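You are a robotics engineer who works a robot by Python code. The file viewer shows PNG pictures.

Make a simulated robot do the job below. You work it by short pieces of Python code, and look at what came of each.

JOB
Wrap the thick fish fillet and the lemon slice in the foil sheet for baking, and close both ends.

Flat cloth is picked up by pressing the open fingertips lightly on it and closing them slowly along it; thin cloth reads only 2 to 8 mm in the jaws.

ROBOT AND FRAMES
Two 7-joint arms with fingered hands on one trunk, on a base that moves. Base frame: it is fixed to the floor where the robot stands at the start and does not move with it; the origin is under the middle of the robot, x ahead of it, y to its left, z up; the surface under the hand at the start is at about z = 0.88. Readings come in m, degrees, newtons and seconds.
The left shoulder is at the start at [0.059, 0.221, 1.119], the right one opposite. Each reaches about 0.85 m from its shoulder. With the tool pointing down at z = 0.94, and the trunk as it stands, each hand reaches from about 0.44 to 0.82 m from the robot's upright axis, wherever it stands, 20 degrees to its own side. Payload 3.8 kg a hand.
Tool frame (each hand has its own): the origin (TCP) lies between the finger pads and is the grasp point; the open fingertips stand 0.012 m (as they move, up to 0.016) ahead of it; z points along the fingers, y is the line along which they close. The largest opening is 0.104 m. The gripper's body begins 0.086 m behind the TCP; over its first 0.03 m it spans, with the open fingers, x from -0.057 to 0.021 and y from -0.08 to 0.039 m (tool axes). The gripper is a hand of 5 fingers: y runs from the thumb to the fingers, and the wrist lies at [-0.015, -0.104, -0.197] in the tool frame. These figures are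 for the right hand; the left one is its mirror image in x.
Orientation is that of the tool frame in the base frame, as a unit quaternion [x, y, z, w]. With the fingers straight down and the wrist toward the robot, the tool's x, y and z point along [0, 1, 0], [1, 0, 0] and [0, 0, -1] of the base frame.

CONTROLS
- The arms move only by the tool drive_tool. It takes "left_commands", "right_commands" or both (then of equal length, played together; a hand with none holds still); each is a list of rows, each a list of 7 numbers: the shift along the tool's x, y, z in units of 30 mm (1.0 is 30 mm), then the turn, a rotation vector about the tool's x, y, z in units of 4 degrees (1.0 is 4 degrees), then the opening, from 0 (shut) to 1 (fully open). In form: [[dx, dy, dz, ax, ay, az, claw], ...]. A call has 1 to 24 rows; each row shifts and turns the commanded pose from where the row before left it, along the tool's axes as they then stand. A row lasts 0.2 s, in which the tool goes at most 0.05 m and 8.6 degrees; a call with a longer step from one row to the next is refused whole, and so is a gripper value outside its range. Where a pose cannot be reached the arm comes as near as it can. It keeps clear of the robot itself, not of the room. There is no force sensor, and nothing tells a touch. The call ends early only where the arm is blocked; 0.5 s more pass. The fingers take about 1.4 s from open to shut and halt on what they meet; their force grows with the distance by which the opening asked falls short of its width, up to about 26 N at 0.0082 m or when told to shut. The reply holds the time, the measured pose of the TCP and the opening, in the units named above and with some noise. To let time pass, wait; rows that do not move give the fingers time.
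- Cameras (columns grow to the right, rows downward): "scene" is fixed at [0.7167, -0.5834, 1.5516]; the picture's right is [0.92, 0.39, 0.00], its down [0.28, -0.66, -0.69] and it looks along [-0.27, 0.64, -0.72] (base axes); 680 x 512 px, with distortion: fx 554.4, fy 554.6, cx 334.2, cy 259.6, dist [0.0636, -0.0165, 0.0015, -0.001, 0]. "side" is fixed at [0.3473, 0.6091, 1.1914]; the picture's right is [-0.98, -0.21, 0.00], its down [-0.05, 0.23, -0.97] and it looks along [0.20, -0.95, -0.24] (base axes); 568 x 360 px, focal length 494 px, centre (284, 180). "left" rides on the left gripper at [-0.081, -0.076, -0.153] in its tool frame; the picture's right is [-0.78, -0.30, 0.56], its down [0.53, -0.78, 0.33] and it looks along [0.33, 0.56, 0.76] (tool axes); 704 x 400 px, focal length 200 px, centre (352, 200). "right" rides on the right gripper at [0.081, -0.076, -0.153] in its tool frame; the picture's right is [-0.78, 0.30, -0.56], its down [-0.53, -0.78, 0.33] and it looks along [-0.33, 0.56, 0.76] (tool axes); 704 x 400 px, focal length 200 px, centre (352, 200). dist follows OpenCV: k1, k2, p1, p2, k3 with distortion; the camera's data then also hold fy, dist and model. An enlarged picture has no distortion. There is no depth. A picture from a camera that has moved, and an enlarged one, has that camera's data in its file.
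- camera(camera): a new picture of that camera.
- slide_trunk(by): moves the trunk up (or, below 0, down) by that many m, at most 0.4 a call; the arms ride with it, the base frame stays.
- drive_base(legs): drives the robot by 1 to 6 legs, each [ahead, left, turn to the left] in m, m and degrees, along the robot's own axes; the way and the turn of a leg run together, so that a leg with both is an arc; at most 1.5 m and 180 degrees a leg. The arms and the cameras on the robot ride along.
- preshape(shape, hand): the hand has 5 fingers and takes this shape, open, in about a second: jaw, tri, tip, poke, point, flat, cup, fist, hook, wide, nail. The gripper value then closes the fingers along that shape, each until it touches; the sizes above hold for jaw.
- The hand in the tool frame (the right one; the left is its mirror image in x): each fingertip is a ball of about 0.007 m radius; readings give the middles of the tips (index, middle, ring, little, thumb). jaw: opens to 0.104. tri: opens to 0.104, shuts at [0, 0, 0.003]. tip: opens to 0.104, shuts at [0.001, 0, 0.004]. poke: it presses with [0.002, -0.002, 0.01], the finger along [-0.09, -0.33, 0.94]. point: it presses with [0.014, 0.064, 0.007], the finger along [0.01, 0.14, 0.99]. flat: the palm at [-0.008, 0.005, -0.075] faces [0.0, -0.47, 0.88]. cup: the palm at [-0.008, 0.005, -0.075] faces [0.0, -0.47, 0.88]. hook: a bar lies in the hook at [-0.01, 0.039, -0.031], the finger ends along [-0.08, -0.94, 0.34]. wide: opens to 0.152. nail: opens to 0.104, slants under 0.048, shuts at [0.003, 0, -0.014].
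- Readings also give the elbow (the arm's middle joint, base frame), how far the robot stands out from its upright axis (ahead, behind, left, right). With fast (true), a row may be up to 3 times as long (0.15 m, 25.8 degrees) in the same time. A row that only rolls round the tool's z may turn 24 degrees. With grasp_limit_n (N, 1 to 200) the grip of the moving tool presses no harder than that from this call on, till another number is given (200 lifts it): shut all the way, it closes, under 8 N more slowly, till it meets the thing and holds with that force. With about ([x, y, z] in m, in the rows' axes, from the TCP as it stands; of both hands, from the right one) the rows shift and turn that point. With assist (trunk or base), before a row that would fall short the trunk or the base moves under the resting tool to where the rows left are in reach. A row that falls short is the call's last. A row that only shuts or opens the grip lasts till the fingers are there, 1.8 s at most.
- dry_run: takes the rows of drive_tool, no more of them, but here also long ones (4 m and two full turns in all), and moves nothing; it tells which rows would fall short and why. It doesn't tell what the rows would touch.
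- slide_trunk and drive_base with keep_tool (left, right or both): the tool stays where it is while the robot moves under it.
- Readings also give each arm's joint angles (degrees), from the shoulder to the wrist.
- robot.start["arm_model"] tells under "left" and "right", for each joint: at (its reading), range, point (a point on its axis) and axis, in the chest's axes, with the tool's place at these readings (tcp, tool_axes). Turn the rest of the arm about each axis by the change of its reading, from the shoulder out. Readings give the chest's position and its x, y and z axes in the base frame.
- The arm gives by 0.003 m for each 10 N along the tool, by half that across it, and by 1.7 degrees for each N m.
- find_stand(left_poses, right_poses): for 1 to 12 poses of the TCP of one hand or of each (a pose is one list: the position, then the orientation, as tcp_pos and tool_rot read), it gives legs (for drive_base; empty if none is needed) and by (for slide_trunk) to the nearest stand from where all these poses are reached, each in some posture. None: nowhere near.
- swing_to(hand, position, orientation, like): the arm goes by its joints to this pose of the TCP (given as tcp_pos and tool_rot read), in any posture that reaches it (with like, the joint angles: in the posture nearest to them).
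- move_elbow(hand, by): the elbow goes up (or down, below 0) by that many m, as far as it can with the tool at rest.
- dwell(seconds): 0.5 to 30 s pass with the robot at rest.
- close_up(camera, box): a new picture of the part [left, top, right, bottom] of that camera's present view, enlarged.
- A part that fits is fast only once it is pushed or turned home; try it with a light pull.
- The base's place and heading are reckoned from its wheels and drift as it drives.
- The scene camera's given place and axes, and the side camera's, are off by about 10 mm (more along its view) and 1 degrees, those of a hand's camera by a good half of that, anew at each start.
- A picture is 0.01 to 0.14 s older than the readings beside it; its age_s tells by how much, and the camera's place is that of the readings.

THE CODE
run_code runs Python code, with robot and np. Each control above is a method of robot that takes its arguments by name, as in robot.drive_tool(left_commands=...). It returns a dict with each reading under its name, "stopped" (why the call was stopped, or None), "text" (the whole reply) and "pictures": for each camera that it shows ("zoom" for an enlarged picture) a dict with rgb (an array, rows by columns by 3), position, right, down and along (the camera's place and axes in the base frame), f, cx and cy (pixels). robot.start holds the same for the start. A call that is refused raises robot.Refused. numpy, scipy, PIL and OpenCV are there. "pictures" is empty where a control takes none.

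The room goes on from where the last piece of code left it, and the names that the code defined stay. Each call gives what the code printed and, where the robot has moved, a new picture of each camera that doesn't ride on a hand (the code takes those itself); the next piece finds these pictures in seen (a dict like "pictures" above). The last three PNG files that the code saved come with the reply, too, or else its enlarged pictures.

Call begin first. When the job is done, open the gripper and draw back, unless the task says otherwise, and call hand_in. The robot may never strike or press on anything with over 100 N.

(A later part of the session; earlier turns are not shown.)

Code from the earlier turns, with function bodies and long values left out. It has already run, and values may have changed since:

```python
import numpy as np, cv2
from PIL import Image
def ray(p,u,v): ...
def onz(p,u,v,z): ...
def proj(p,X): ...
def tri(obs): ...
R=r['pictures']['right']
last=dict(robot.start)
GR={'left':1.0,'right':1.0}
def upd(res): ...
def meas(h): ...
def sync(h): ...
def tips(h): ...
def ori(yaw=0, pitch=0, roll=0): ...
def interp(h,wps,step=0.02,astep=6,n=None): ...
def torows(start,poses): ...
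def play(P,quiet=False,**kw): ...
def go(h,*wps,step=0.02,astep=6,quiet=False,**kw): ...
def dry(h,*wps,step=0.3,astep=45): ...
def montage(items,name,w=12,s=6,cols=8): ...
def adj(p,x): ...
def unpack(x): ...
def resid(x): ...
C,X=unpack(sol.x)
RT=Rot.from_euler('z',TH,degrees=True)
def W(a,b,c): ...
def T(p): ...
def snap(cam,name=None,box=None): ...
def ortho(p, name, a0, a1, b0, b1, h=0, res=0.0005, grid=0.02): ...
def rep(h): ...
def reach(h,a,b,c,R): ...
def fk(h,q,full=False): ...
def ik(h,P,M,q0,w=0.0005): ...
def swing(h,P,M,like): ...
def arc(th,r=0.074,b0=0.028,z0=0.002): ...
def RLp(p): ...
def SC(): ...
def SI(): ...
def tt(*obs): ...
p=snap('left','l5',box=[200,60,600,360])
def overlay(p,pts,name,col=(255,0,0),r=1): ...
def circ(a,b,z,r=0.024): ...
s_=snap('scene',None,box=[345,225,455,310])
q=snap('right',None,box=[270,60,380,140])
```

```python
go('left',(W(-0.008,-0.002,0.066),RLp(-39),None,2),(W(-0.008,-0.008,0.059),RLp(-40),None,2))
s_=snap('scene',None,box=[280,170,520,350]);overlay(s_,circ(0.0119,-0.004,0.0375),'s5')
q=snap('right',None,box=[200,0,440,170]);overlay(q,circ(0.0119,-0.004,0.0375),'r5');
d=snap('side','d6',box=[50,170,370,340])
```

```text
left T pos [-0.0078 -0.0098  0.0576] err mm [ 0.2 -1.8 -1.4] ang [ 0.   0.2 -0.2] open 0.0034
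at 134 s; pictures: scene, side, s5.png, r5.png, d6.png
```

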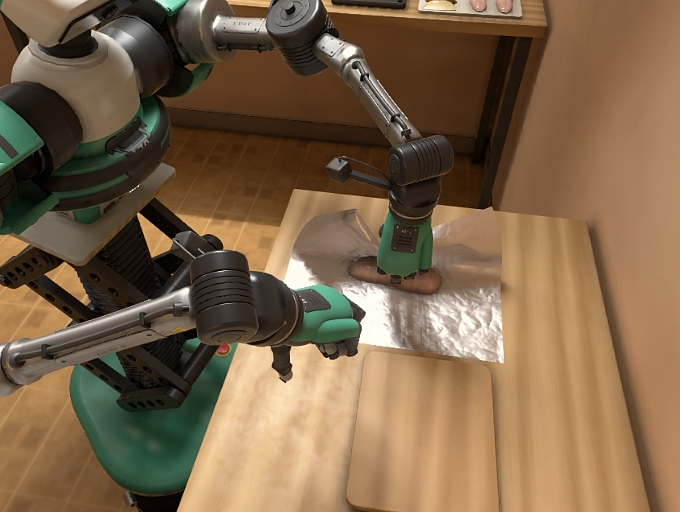

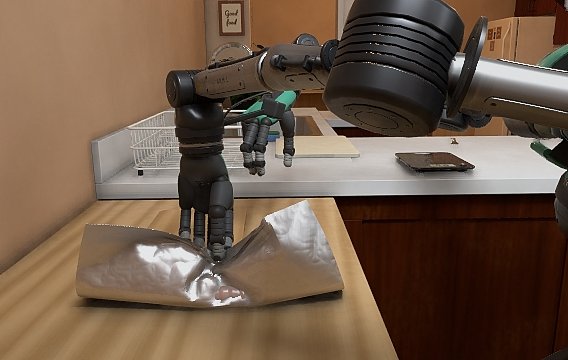

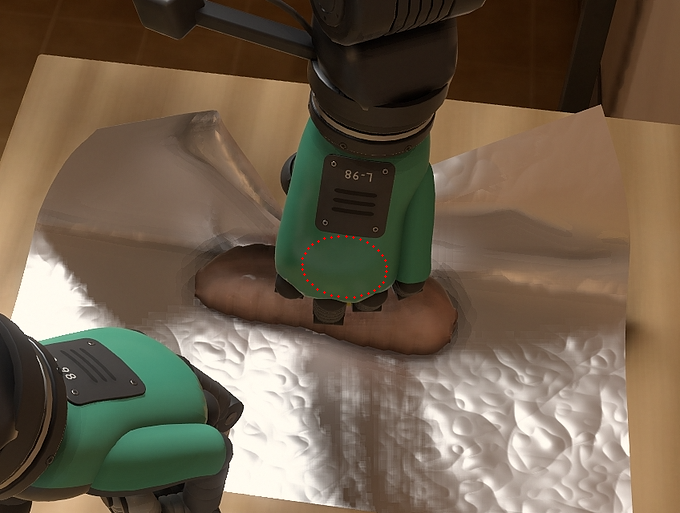

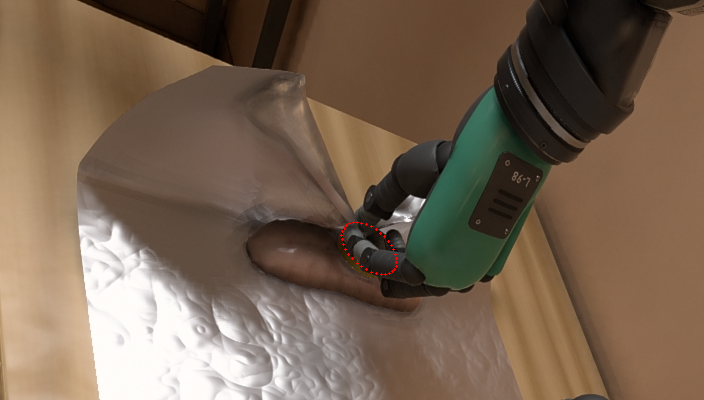

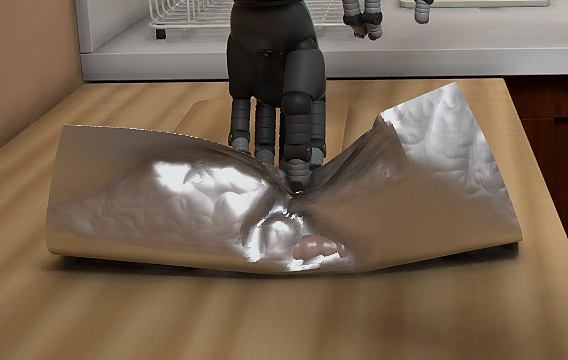

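```python
go('left',(W(-0.008,-0.005,0.064),None,None,2),(W(-0.008,-0.006,0.066),None,0.17,3),(None,None,None,1))
go('left',(W(-0.008,-0.018,0.10),RLp(-30),None,5),(W(-0.008,0.0,0.17),RLp(-10)),(W(-0.05,0.16,0.2),ori(-70)))
s_=snap('scene','s5',box=[260,170,520,370])
q=snap('right','r5',box=[140,0,460,240])
d=snap('side','d6',box=[50,170,370,340])
```

```text
left T pos [-0.0083 -0.0068  0.066 ] err mm [-0.3 -0.8 -0. ] ang [-0.1  0.3 -0.1] open 0.0161
left T pos [-0.0503  0.1623  0.1993] err mm [-0.3  2.3 -0.7] ang [-0.2 -0.2 -0. ] open 0.0161
at 139 s; pictures: scene, side, s5.png, r5.png, d6.png
```

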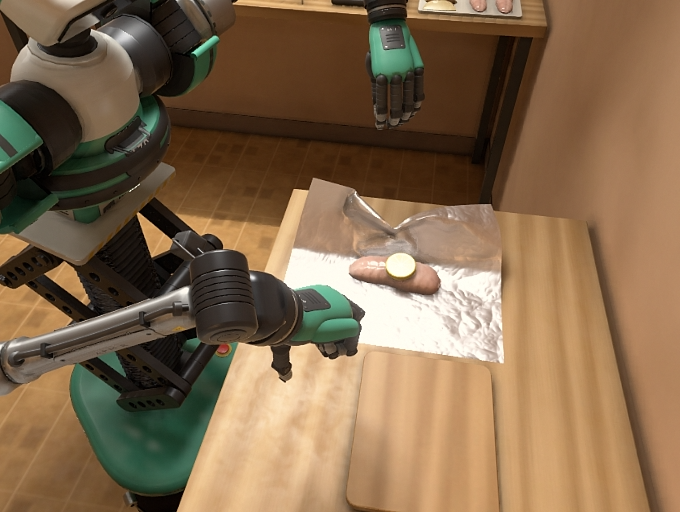

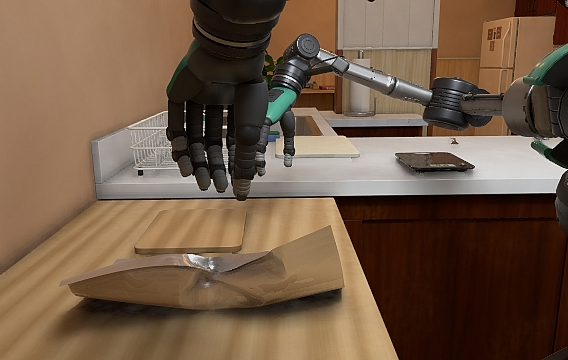

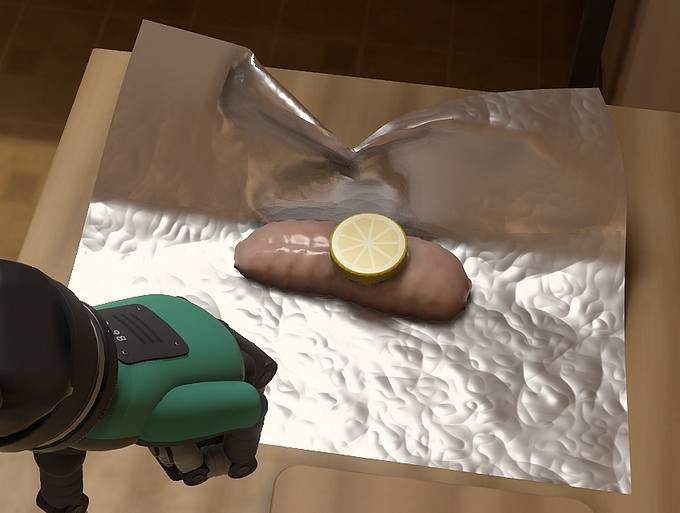

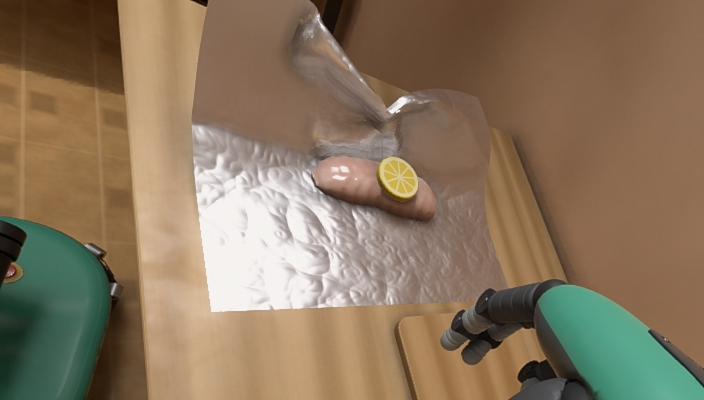

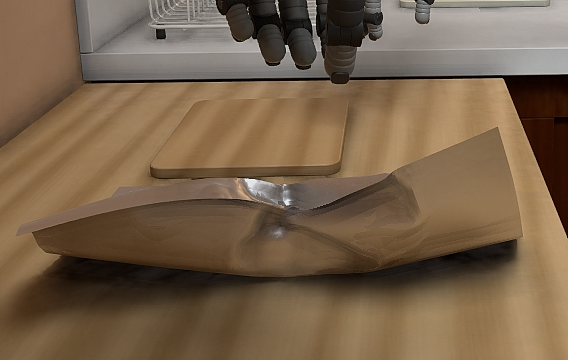

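```python
print('NL',tt((s_,143,19),(d,499,126)))
print('kink',tt((s_,249,48),(d,389,174),(q,312,2)))
print('notch',tt((s_,356,153),(d,293,211),(q,388,116)))
print('FL',tt((s_,598,88),(d,17,236),(q,477,96)))
print('far bend',tt((s_,623,143),(d,33,236)))
print('crease near',tt((s_,90,202),(d,522,238),(q,192,124)))
print('lemon',tt((s_,369,243),(q,398,177)))
p=snap('left','l5')
```

```text
NL (array([-0.1477,  0.0771,  0.1285]), [0.0011, 0.0011])
kink (array([-0.0799,  0.0934,  0.1037]), [0.0021, 0.0015, 0.0025])
notch (array([-0.0049,  0.0472,  0.0619]), [0.0017, 0.0065, 0.0049])
FL (array([0.1467, 0.1204, 0.0788]), [0.0016, 0.0017, 0.002])
far bend (array([0.1598, 0.0821, 0.0617]), [0.0065, 0.0065])
crease near (array([-0.1727,  0.0159,  0.0213]), [0.001, 0.0008, 0.0013])
lemon (array([ 0.0119, -0.0047,  0.0358]), [0.0005, 0.0005])
at 139 s; pictures: l5.png
```

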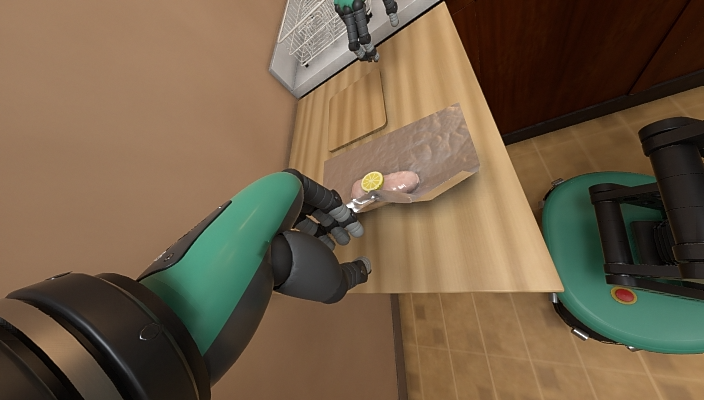

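```python
def look(cam,name,pt,half=0.12):
    p0=snap(cam)
    uv=proj(p0,W(*pt))[0];dist=np.dot(W(*pt)-p0['position'],p0['along'])
    H,Wd=p0['rgb'].shape[:2];r=half*p0['f']/dist;rh=min(r*H/Wd,H/2);r=min(r,Wd/2)
    u=np.clip(uv[0],r,Wd-r);v=np.clip(uv[1],rh,H-rh)
    return snap(cam,name,box=[u-r,v-rh,u+r,v+rh])
go('left',(W(0.04,0.21,0.10),ori(-75,25,0)),step=0.03)
p=look('left','l5',(0,0.06,0.06),0.22)
s2=look('scene','s5',(0,0.06,0.06),0.11)
q=look('right','r5',(0,0.06,0.06),0.16)
```

```text
left T pos [0.0392 0.2112 0.1001] err mm [-0.8  1.2  0.1] ang [-0.  -0.2  0.4] open 0.0161
at 141 s; pictures: scene, side, l5.png, s5.png, r5.png
```

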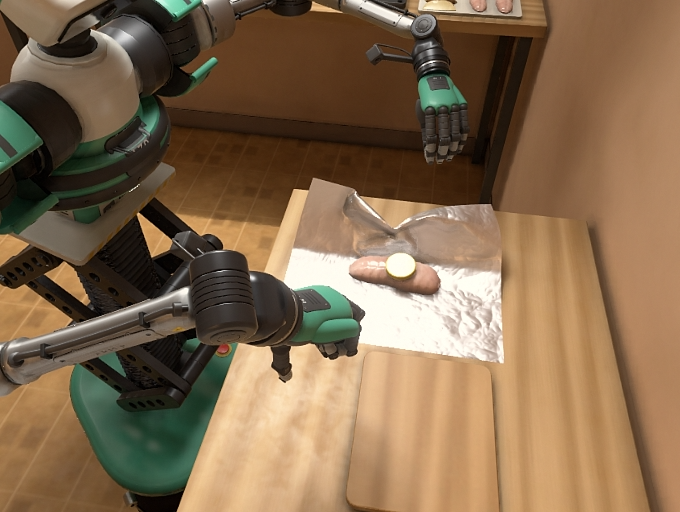

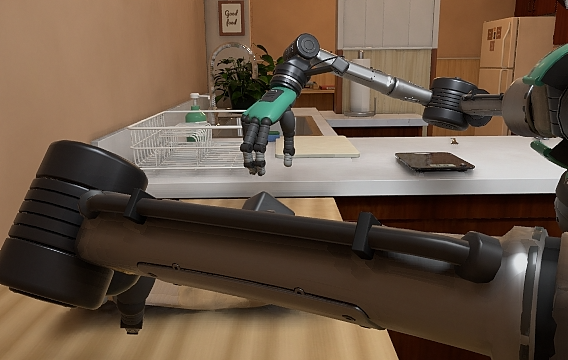

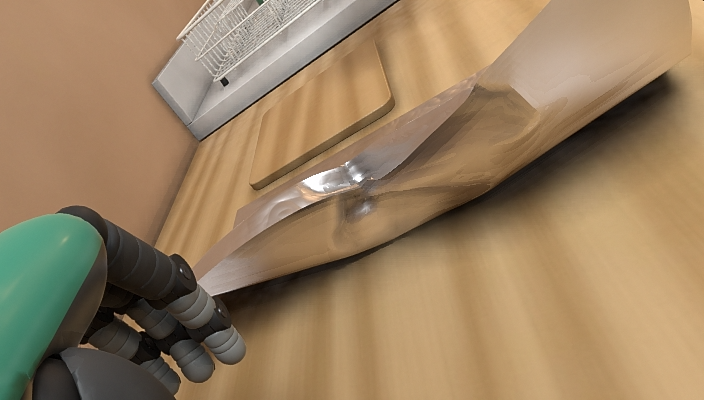

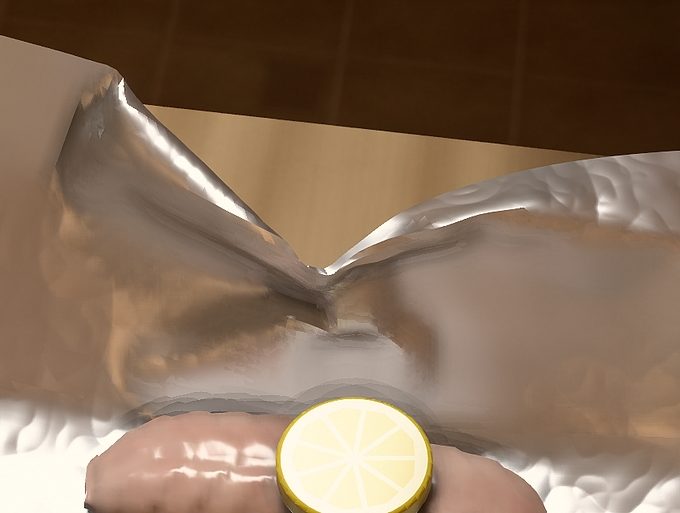

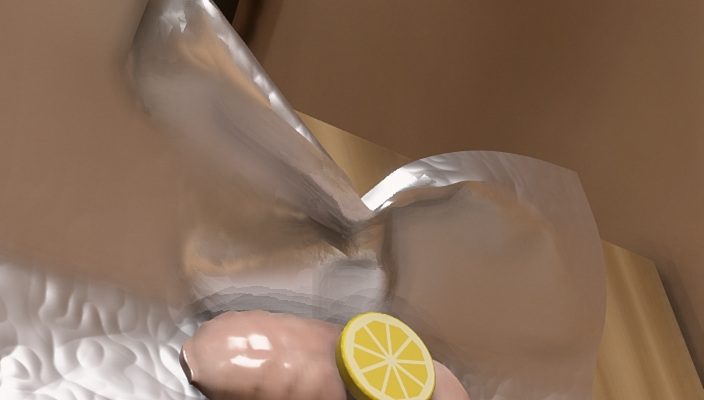

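```python
go('left',(W(0.0,0.22,0.25),ori(-60,0,0)),step=0.03)
go('right',(W(-0.06,-0.26,0.20),ori(50)),step=0.03)
def sh(h): return T(fk(h,last[h+'_joint angles'],True)[2][1])
print(sh('left'),sh('right'),last['chest position'],last['trunk travel left (down, up)'])
P,M,pts=fk('left',[90,0,0,2,0,0,0],True);print('max sh-wrist',np.linalg.norm(pts[5]-pts[1]))
r_=robot.find_stand(left_poses=[[*map(float,W(0.11,b,z)),*map(float,ori(-85,pp,0).as_quat())] for b,z,pp in((0.11,0.08,20),(-0.07,0.02,-10))],
 right_poses=[[*map(float,W(-0.11,b,z)),*map(float,ori(85,pp,0).as_quat())] for b,z,pp in((0.08,0.11,-20),(-0.07,0.02,20))])
print(r_['text'])
l0=snap('left','l5'); r0=snap('right','r5')
```

```text
left T pos [-0.0018  0.2205  0.2502] err mm [-1.8  0.5  0.2] ang [ 0.1 -0.2 -0.1] open 0.0161
right T pos [-0.0594 -0.2611  0.2003] err mm [ 0.6 -1.1  0.3] ang [0.3 0.1 0.4] open 0.0693
[-0.4554  0.2987  0.2447] [-0.5548 -0.1322  0.2448] [0.0191, 0.0016, 1.1302] [-0.201, 0.255]
max sh-wrist 0.6208897329905619
legs: [[0.15, -0.075, 0.0]]
by: 0.0
at 144 s; pictures: scene, side, l5.png, r5.png
```

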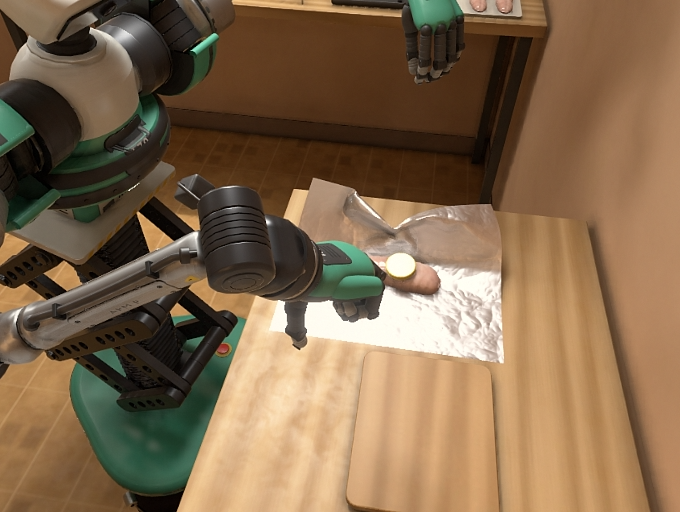

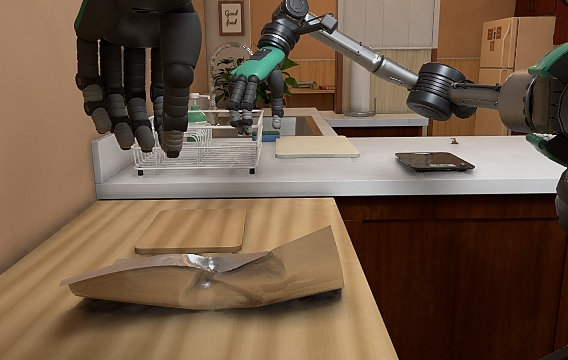

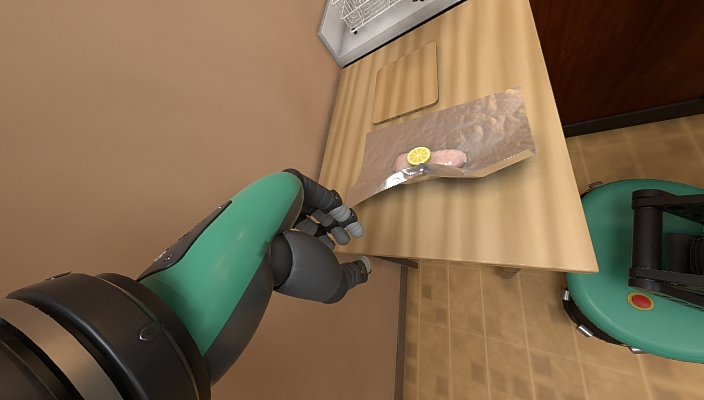

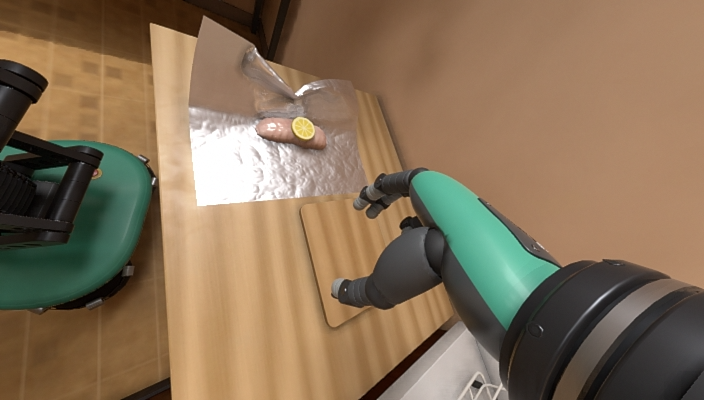

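```python
print('button',tt((l0,640,301),(r0,97,174),(SC(),224,350)))
print('knee left',tt((r0,95,153),(SC(),213,245)))
zb=tri([(l0,640,301),(r0,97,174),(SC(),224,350)])[0][2];print(zb)
for uv in [(582,195),(567,260),(563,300),(570,330)]: print('base rim l0',T(onz(l0,*uv,0.12)),onz(l0,*uv,0.12))
for uv in [(143,158),(157,183),(147,240),(132,272)]: print('base rim r0',T(onz(r0,*uv,0.12)),onz(r0,*uv,0.12))
print('leg foot',T(onz(l0,507,277,0)),'far leg foot',T(onz(l0,413,267,0)))
print('right leg foot',T(onz(adj(R,C['R']),148,246,0)),T(onz(adj(R,C['R']),280,270,0)))
print('robot',T([0,0,0]))
```

```text
button (array([-0.4457,  0.2123, -0.6157]), [0.0035, 0.005, 0.0024])
knee left (array([-0.2133, -0.1834,  0.2148]), [0.0025, 0.0025])
0.26327380998609046
base rim l0 [-0.4302 -0.1841 -0.759 ] [ 0.1914 -0.2421  0.12  ]
base rim l0 [-0.344   0.0877 -0.759 ] [0.2143 0.0422 0.12  ]
base rim l0 [-0.3097  0.2396 -0.759 ] [0.2135 0.1978 0.12  ]
base rim l0 [-0.3128  0.3393 -0.759 ] [0.1881 0.2943 0.12  ]
base rim r0 [-0.3514  0.3613 -0.759 ] [0.1455 0.3071 0.12  ]
base rim r0 [-0.3114  0.2392 -0.759 ] [0.2119 0.1971 0.12  ]
base rim r0 [-0.3501 -0.0086 -0.759 ] [ 0.23  -0.053  0.12 ]
base rim r0 [-0.3933 -0.1218 -0.759 ] [ 0.2133 -0.1731  0.12  ]
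leg foot [-0.1487  0.1708 -0.879 ] far leg foot [ 0.3115  0.1716 -0.879 ]
right leg foot [-0.1386  0.1534 -0.879 ] [-0.1343 -0.4614 -0.879 ]
robot [-0.5622  0.0948 -0.879 ]
at 144 s; pictures: none, as the robot has not moved
```

```python
print(tri([(l0,640,280),(r0,95,153),(SC(),213,245)]))
print(tri([(l0,645,195),(r0,58,238),(SC(),163,312)]))
print(last['stands out'])
```

```text
(array([0.1834, 0.1051, 0.6513]), [0.0429, 0.0739, 0.0744])
(array([ 0.1788, -0.0837,  0.6375]), [0.0462, 0.0717, 0.07])
[0.636, 0.316, 0.541, 0.506]
at 144 s; pictures: none, as the robot has not moved
```

```python
res=upd(robot.drive_base(legs=[[0,0,13.2],[0.10,-0.085,0]]))
print(res['stopped'],last['robot x, y, heading']);sync('left');sync('right');rep('left');rep('right')
print(sh('left'),sh('right'))
l1=snap('left');r1=snap('right')
land=[(0.175,-0.1445,0.002),(-0.175,-0.1445,0.002),(-0.2139,0.2007,0),(0.3348,0.1996,0),(0.0119,-0.0047,0.0365)]
overlay(l1,land,'l5',r=2);overlay(r1,land,'r5',r=2);
```

```text
None [0.1197, -0.0554, 13.1]
left T pos [0.0548 0.2653 0.2516] err mm [0. 0. 0.] ang [0. 0. 0.] open 0.0161
right T pos [ 0.1103 -0.2143  0.2014] err mm [0. 0. 0.] ang [0. 0. 0.] open 0.0694
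[-0.4055  0.2347  0.2451] [-0.402  -0.2075  0.2453]
at 147 s; pictures: scene, side, l5.png, r5.png
```

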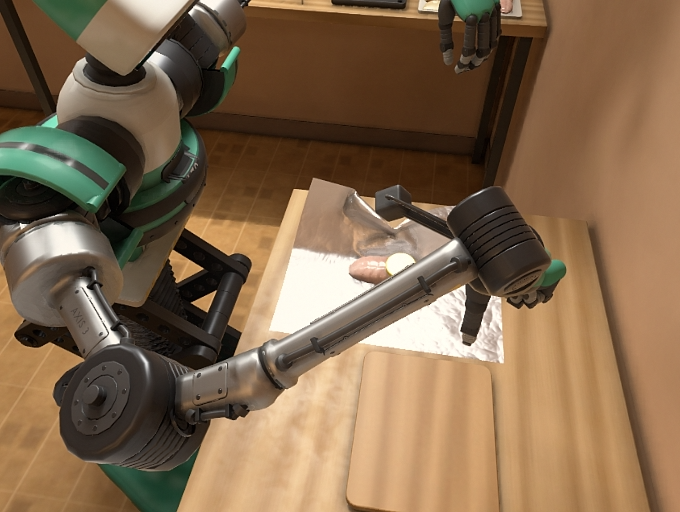

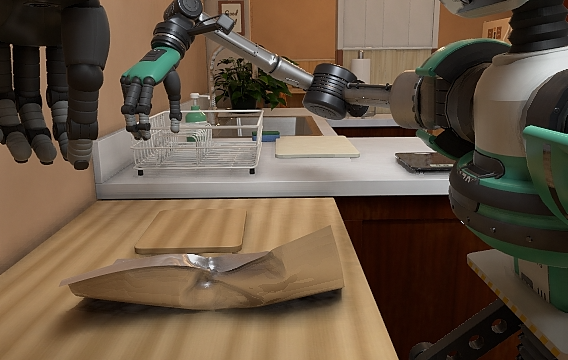

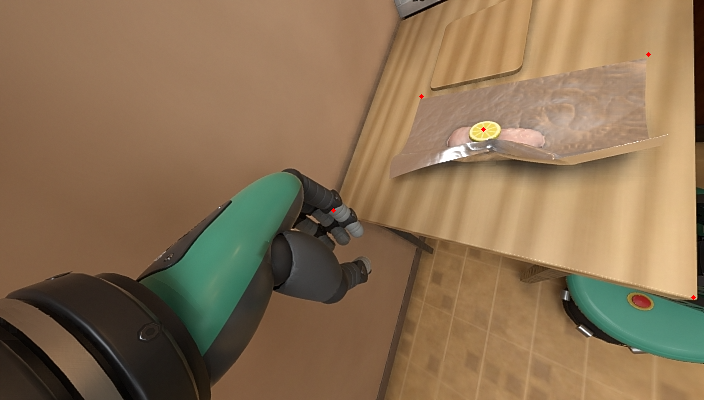

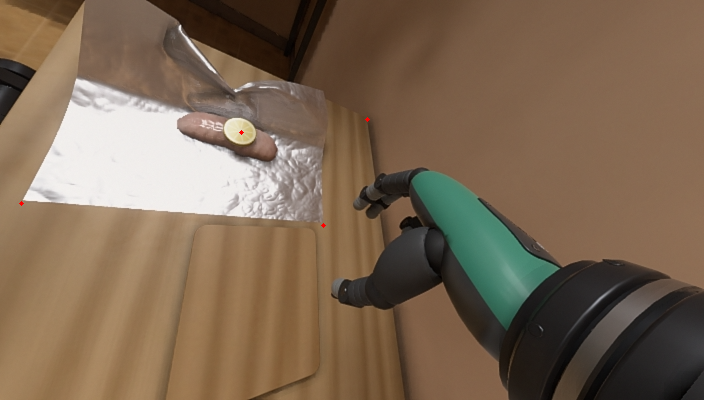

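```python
go('right',(W(0.0,-0.26,0.15),ori(70,10,0)),step=0.03)
upd(robot.preshape(shape='tri',hand='left'));GR['left']=1.0
go('left',(W(0.04,0.12,0.20),ori(-90,0,0),0.3),step=0.03)
pA=look('left','l4',(0,0.06,0.06),0.13)
go('left',(W(0.0,0.15,0.12),ori(-90,45,0),0.3),step=0.03)
print(last['left_joint angles'],last['left_elbow'])
pB=look('left','l5',(0,0.06,0.06),0.13)
qA=look('right','r5',(0,0.06,0.06),0.16)
```

```text
right T pos [-0.     -0.2603  0.1492] err mm [-0.  -0.3 -0.8] ang [ 0.1  0.  -0. ] open 0.0694
left T pos [0.0408 0.1228 0.1977] err mm [ 0.8  2.8 -2.3] ang [ 0.1 -0.   0.1] open 0.0306
left T pos [-0.0002  0.1506  0.1192] err mm [-0.2  0.6 -0.8] ang [ 0.1 -0.3  0.1] open 0.0299
[77.0, 69.6, -72.9, 100.4, 164.0, -60.5, -88.9] [0.1801, 0.4581, 1.0833]
at 154 s; pictures: scene, side, l4.png, l5.png, r5.png
```

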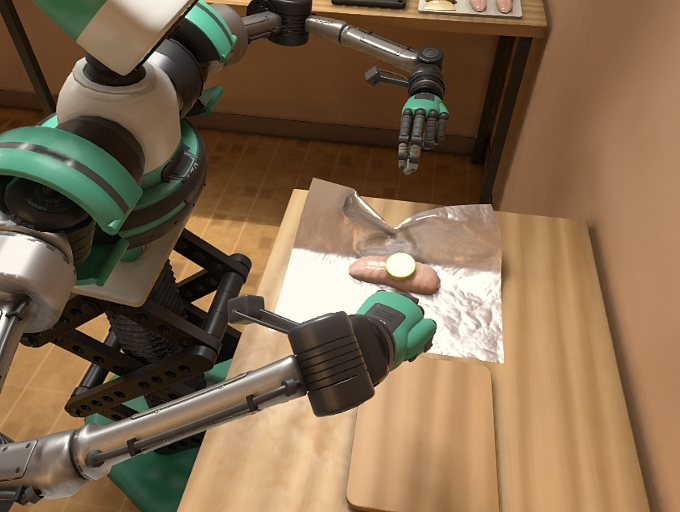

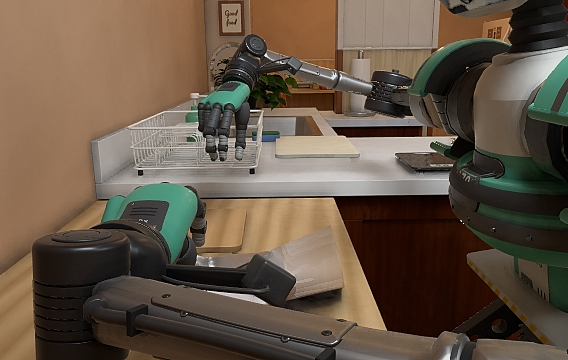

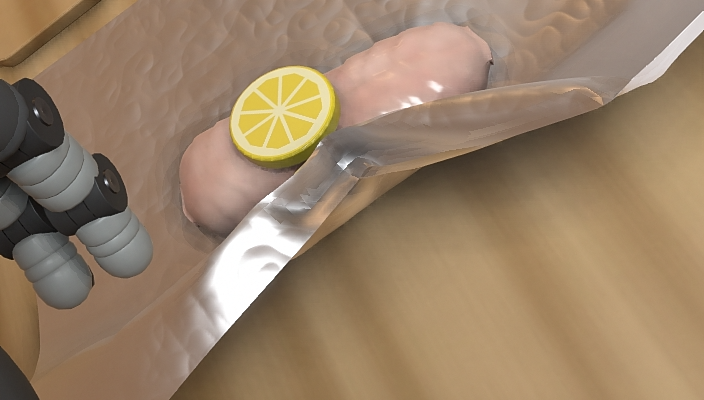

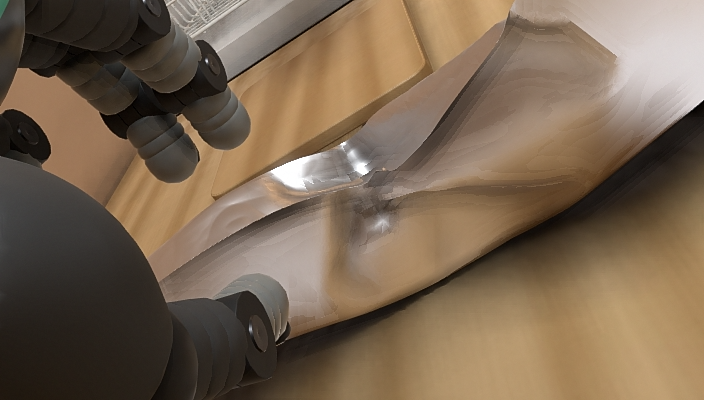

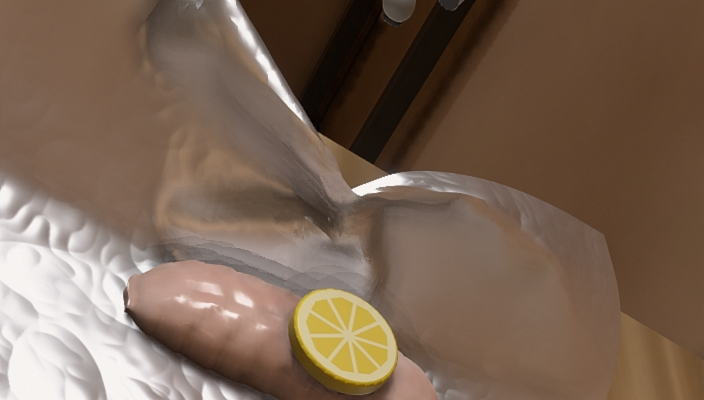

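```python
def curve(pa,ptsa,pb,ptsb):
    ptsb=np.array(ptsb,float);dense=np.vstack([np.linspace(ptsb[i],ptsb[i+1],40) for i in range(len(ptsb)-1)])
    for u,v in ptsa:
        best=min((tri([(pa,u,v),(pb,*w)]) for w in dense),key=lambda r:r[1][0])
        print((u,v),T(best[0]),best[1])
curve(pA,[(603,105),(500,137),(420,168),(358,178),(340,205),(300,250),(240,318),(172,398)],pB,[(502,35),(470,85),(440,125),(395,170),(365,183),(330,190),(270,215),(220,245),(160,282)])
print('ridge',tt((pA,325,140),(qA,345,200)),tt((pA,325,140),(pB,362,128)))
for y,pp,b,z in [(-90,55,0.06,0.06),(-80,55,0.06,0.06),(-70,55,0.06,0.06),(-80,40,0.1,0.1),(-80,10,0.04,0.12)]:
    for g in ([77,70,-73,100,160,-60,-89.],[120,70,-120,100,150,-30,-89.],[60,60,-40,100,-20,60,90.]):
        q_,e,ea=ik('left',W(0,b,z),ori(y,pp,0),np.array(g));pts=fk('left',q_,True)[2]
        print((y,pp,b,z),np.round(q_),round(e,1),round(ea,1),'elbow',T(pts[3]),'wrist',T(pts[5]))
```

```text
(603, 105) [-0.0779  0.0891  0.0971] [0.0019, 0.0019]
(500, 137) [-0.0533  0.0744  0.0797] [0.0, 0.0]
(420, 168) [-0.0269  0.0641  0.0666] [0.0001, 0.0001]
(358, 178) [-0.006   0.0526  0.0605] [0.0, 0.0]
(340, 205) [0.0034 0.0619 0.0687] [0.0001, 0.0001]
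(300, 250) [0.0224 0.0726 0.0765] [0.0001, 0.0001]
(240, 318) [0.0515 0.0856 0.0816] [0.0, 0.0]
(172, 398) [0.0748 0.0968 0.0862] [0.0105, 0.0105]
ridge (array([-0.0064,  0.0383,  0.0716]), [0.0026, 0.0026]) (array([-0.0085,  0.0377,  0.0737]), [0.0045, 0.0045])
(-90, 55, 0.06, 0.06) [ 59.  56. -64.  99. 164. -52. -99.] 0.0 0.0 elbow [-0.2564  0.4628  0.1316] wrist [0.015  0.2815 0.0877]
(-90, 55, 0.06, 0.06) [ 59.  56. -64.  99. 164. -52. -99.] 0.0 0.0 elbow [-0.2564  0.4628  0.1316] wrist [0.015  0.2815 0.0877]
(-90, 55, 0.06, 0.06) [ 49.  52. -51.  99. -26.  54.  88.] 0.0 0.0 elbow [-0.2657  0.4529  0.1038] wrist [0.015  0.2815 0.0877]
(-80, 55, 0.06, 0.06) [  50.   60.  -58.  108.  164.  -39. -100.] 0.0 0.0 elbow [-0.285   0.4771  0.1276] wrist [-0.0237  0.2808  0.0877]
(-80, 55, 0.06, 0.06) [  50.   60.  -58.  108.  164.  -39. -100.] 0.0 0.0 elbow [-0.285   0.4771  0.1277] wrist [-0.0237  0.2808  0.0877]
(-80, 55, 0.06, 0.06) [ 43.  57. -49. 108. -25.  40.  86.] 0.0 0.0 elbow [-0.2926  0.4699  0.1072] wrist [-0.0237  0.2808  0.0877]
(-70, 55, 0.06, 0.06) [  40.   63.  -50.  116.  164.  -26. -102.] 0.0 0.0 elbow [-0.3112  0.4855  0.1216] wrist [-0.0617  0.2733  0.0877]
(-70, 55, 0.06, 0.06) [  40.   63.  -50.  116.  164.  -26. -102.] 0.0 0.0 elbow [-0.3112  0.4855  0.1216] wrist [-0.0617  0.2733  0.0877]
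(-70, 55, 0.06, 0.06) [ 37.  61. -46. 116. -21.  26.  82.] 0.0 0.0 elbow [-0.3152  0.4821  0.112 ] wrist [-0.0617  0.2733  0.0877]
(-80, 40, 0.1, 0.1) [ 79.  70. -76. 113. 154. -39. -79.] 0.0 0.0 elbow [-0.2857  0.5012  0.2054] wrist [-0.0211  0.3063  0.184 ]
(-80, 40, 0.1, 0.1) [ 93.  71. -92. 113. 162. -38. -85.] 0.0 0.0 elbow [-0.2823  0.502   0.2278] wrist [-0.0211  0.3063  0.184 ]
(-80, 40, 0.1, 0.1) [ 58.  66. -53. 113. -39.  43. 111.] 0.0 0.0 elbow [-0.2906  0.4947  0.166 ] wrist [-0.0211  0.3063  0.1841]
(-80, 10, 0.04, 0.12) [ 116.   50. -100.  111.  122.  -46.  -30.] 0.0 0.0 elbow [-0.2038  0.4431  0.2978] wrist [-0.009   0.1776  0.2962]
(-80, 10, 0.04, 0.12) [ 126.   48. -112.  111.  131.  -41.  -36.] 0.0 0.0 elbow [-0.2088  0.4373  0.3293] wrist [-0.009   0.1776  0.2962]
(-80, 10, 0.04, 0.12) [ 85.  47. -64. 111. -78.  63. 158.] 0.0 0.0 elbow [-0.1924  0.434   0.2007] wrist [-0.009   0.1776  0.2962]
at 154 s; pictures: none, as the robot has not moved
```

```python
Rg=ori(-74,58,0)
Pg=np.array([0.020,0.062,0.076])
zt=RT.inv().apply(Rg.apply([0,0,1]))
go('left',(W(*(Pg+[-0.012,0.05,0.008])),Rg,0.32),step=0.02)
go('left',(W(*Pg),),step=0.008)
print(T(tips('left')),last['left_joint angles'])
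pB=look('left','l5',Pg,0.11)
qA=look('right','r5',Pg,0.16)
```

```text
left T pos [0.0088 0.1136 0.0833] err mm [ 0.8  1.6 -0.7] ang [ 0.1 -0.1  0. ] open 0.0322
left T pos [0.021  0.0626 0.075 ] err mm [ 1.   0.6 -1. ] ang [ 0.1 -0.1 -0.2] open 0.0322
[[0.0153 0.0452 0.0931]
 [0.0345 0.0493 0.0933]
 [0.0317 0.1172 0.0977]
 [0.0416 0.1269 0.1016]
 [0.0178 0.0732 0.0523]] [33.4, 51.3, -35.3, 108.2, 145.8, -38.3, -87.0]
at 157 s; pictures: scene, side, l5.png, r5.png
```

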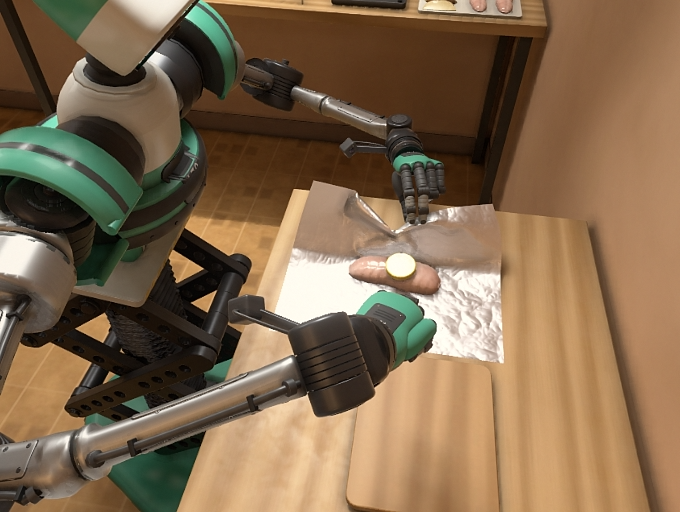

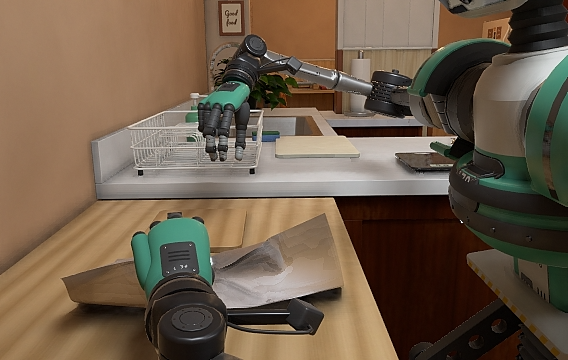

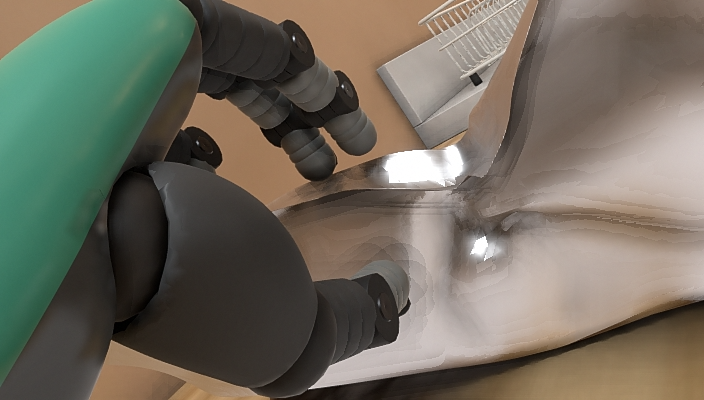

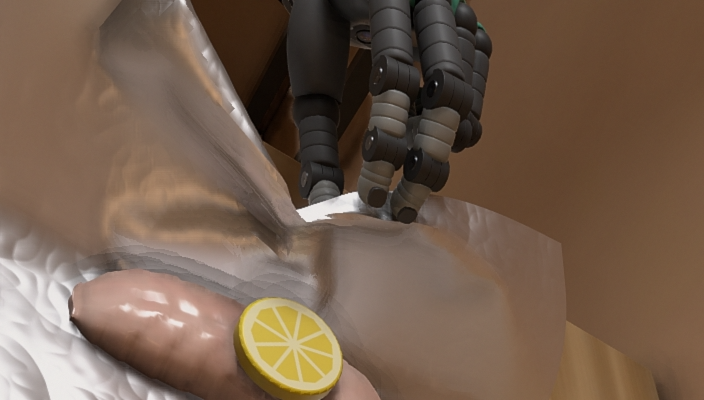

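```python
go('left',(None,None,0.0,6),(None,None,0,2),grasp_limit_n=8)
print(T(tips('left'))[[0,1,4]])
go('left',(W(0.02,0.095,0.074),ori(-80,52,0),None,8))
pB=look('left','l5',(0,0.08,0.06),0.14)
qA=look('right','r5',(0,0.06,0.05),0.2)
```

```text
left T pos [0.0211 0.0629 0.0752] err mm [ 1.1  0.9 -0.8] ang [ 0.1 -0.  -0.1] open 0.0
[[0.013  0.0576 0.0739]
 [0.0305 0.0599 0.0751]
 [0.0228 0.0629 0.0671]]
left T pos [0.0213 0.0947 0.071 ] err mm [ 1.3 -0.3 -3. ] ang [ 0.1 -0.   0.1] open 0.0
at 163 s; pictures: scene, side, l5.png, r5.png
```

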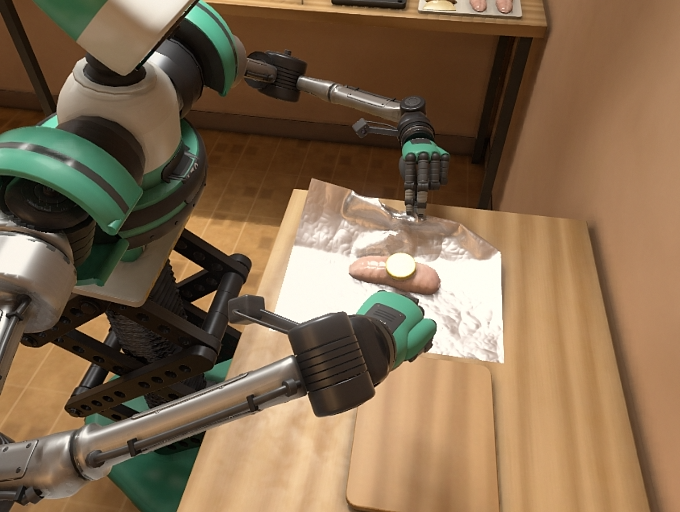

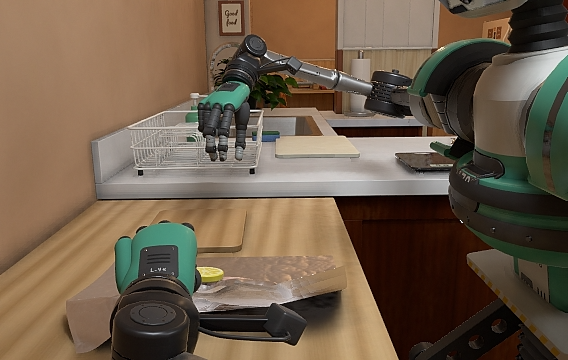

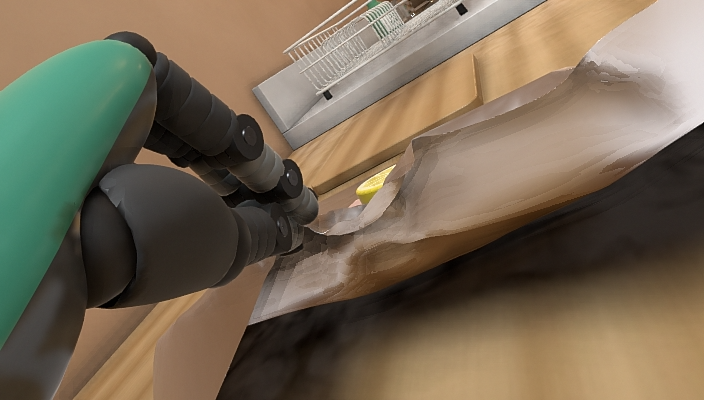

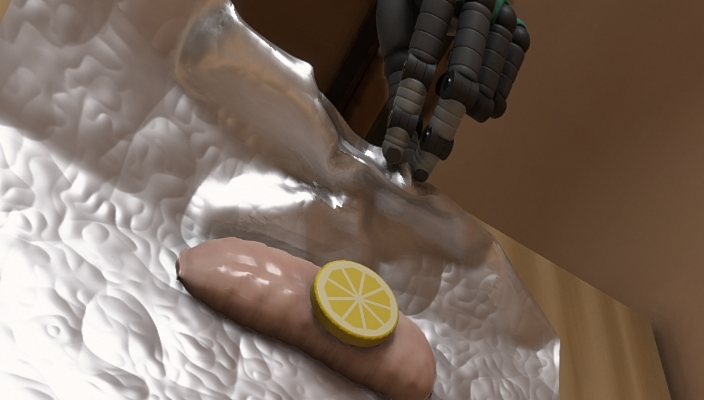

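```python
go('left',(W(0.021,0.104,0.076),ori(-84,38,0),None,5),(W(0.021,0.098,0.088),ori(-86,22,0),None,5))
pB=look('left','l5',(0,0.08,0.06),0.2)
qA=look('right','r5',(0,0.06,0.05),0.24)
s2=look('scene','s5',(0,0.04,0.04),0.22)
```

```text
left T pos [0.0228 0.099  0.0875] err mm [ 1.8  1.  -0.5] ang [0.4 0.  0.1] open 0.0
at 170 s; pictures: scene, side, l5.png, r5.png, s5.png
```

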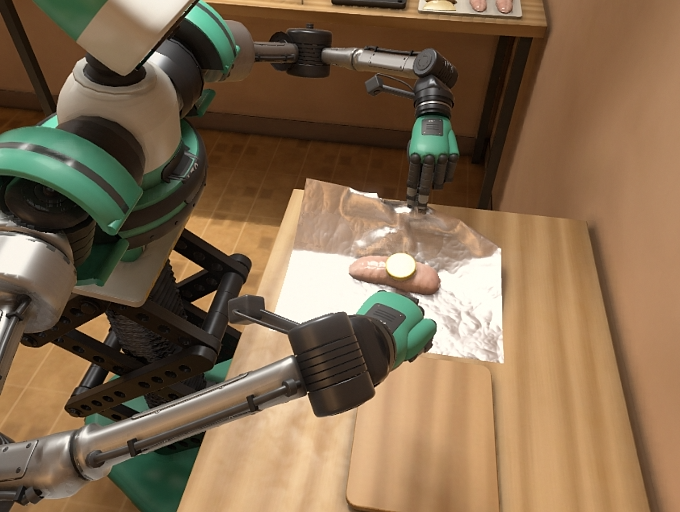

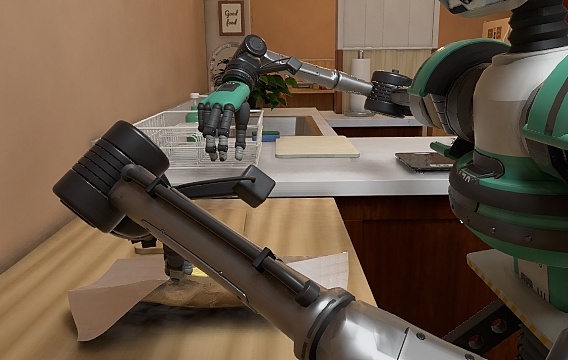

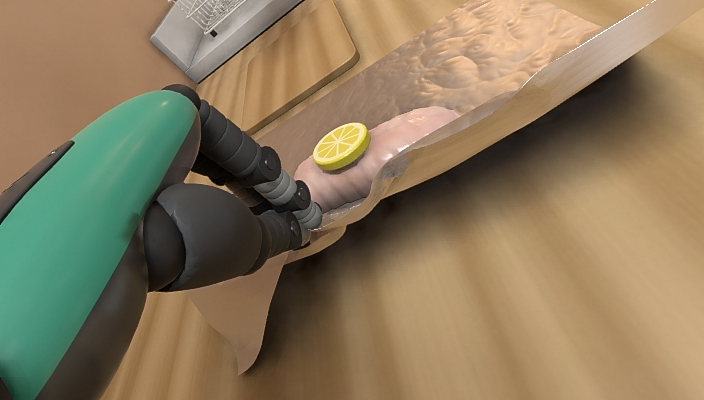

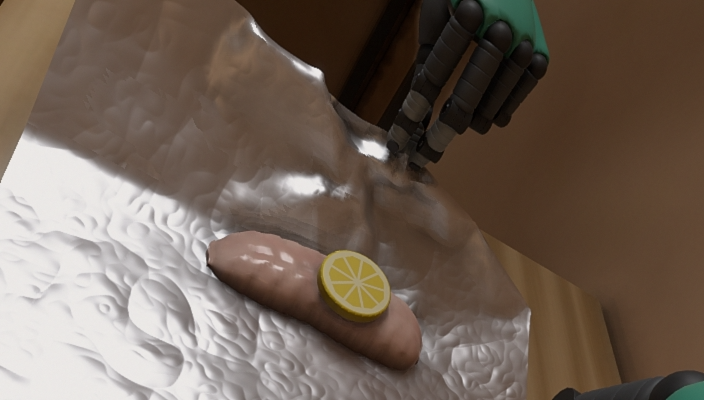

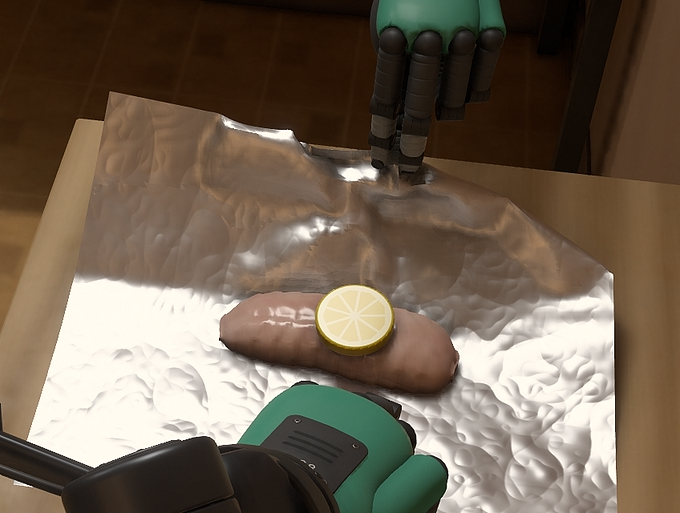

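```python
go('left',(W(0.021,0.085,0.099),ori(-88,12,0),None,4),(W(0.021,0.070,0.108),ori(-90,5,0),None,4))
go('left',(None,None,0.25,3),(None,None,None,1),(W(0.021,0.085,0.16),),(W(0.04,0.14,0.22),ori(-90,0,0)))
pB=look('left','l5',(0,0.08,0.06),0.24)
qA=look('right','r5',(0,0.06,0.05),0.26)
s2=look('scene','s5',(0,0.04,0.04),0.22)
```

```text
left T pos [0.023  0.0715 0.106 ] err mm [ 2.   1.5 -2. ] ang [ 0.1 -0.4 -0.1] open 0.0
left T pos [0.0401 0.1412 0.2186] err mm [ 0.1  1.2 -1.4] ang [-0.1  0.1 -0. ] open 0.0253
at 177 s; pictures: scene, side, l5.png, r5.png, s5.png
```

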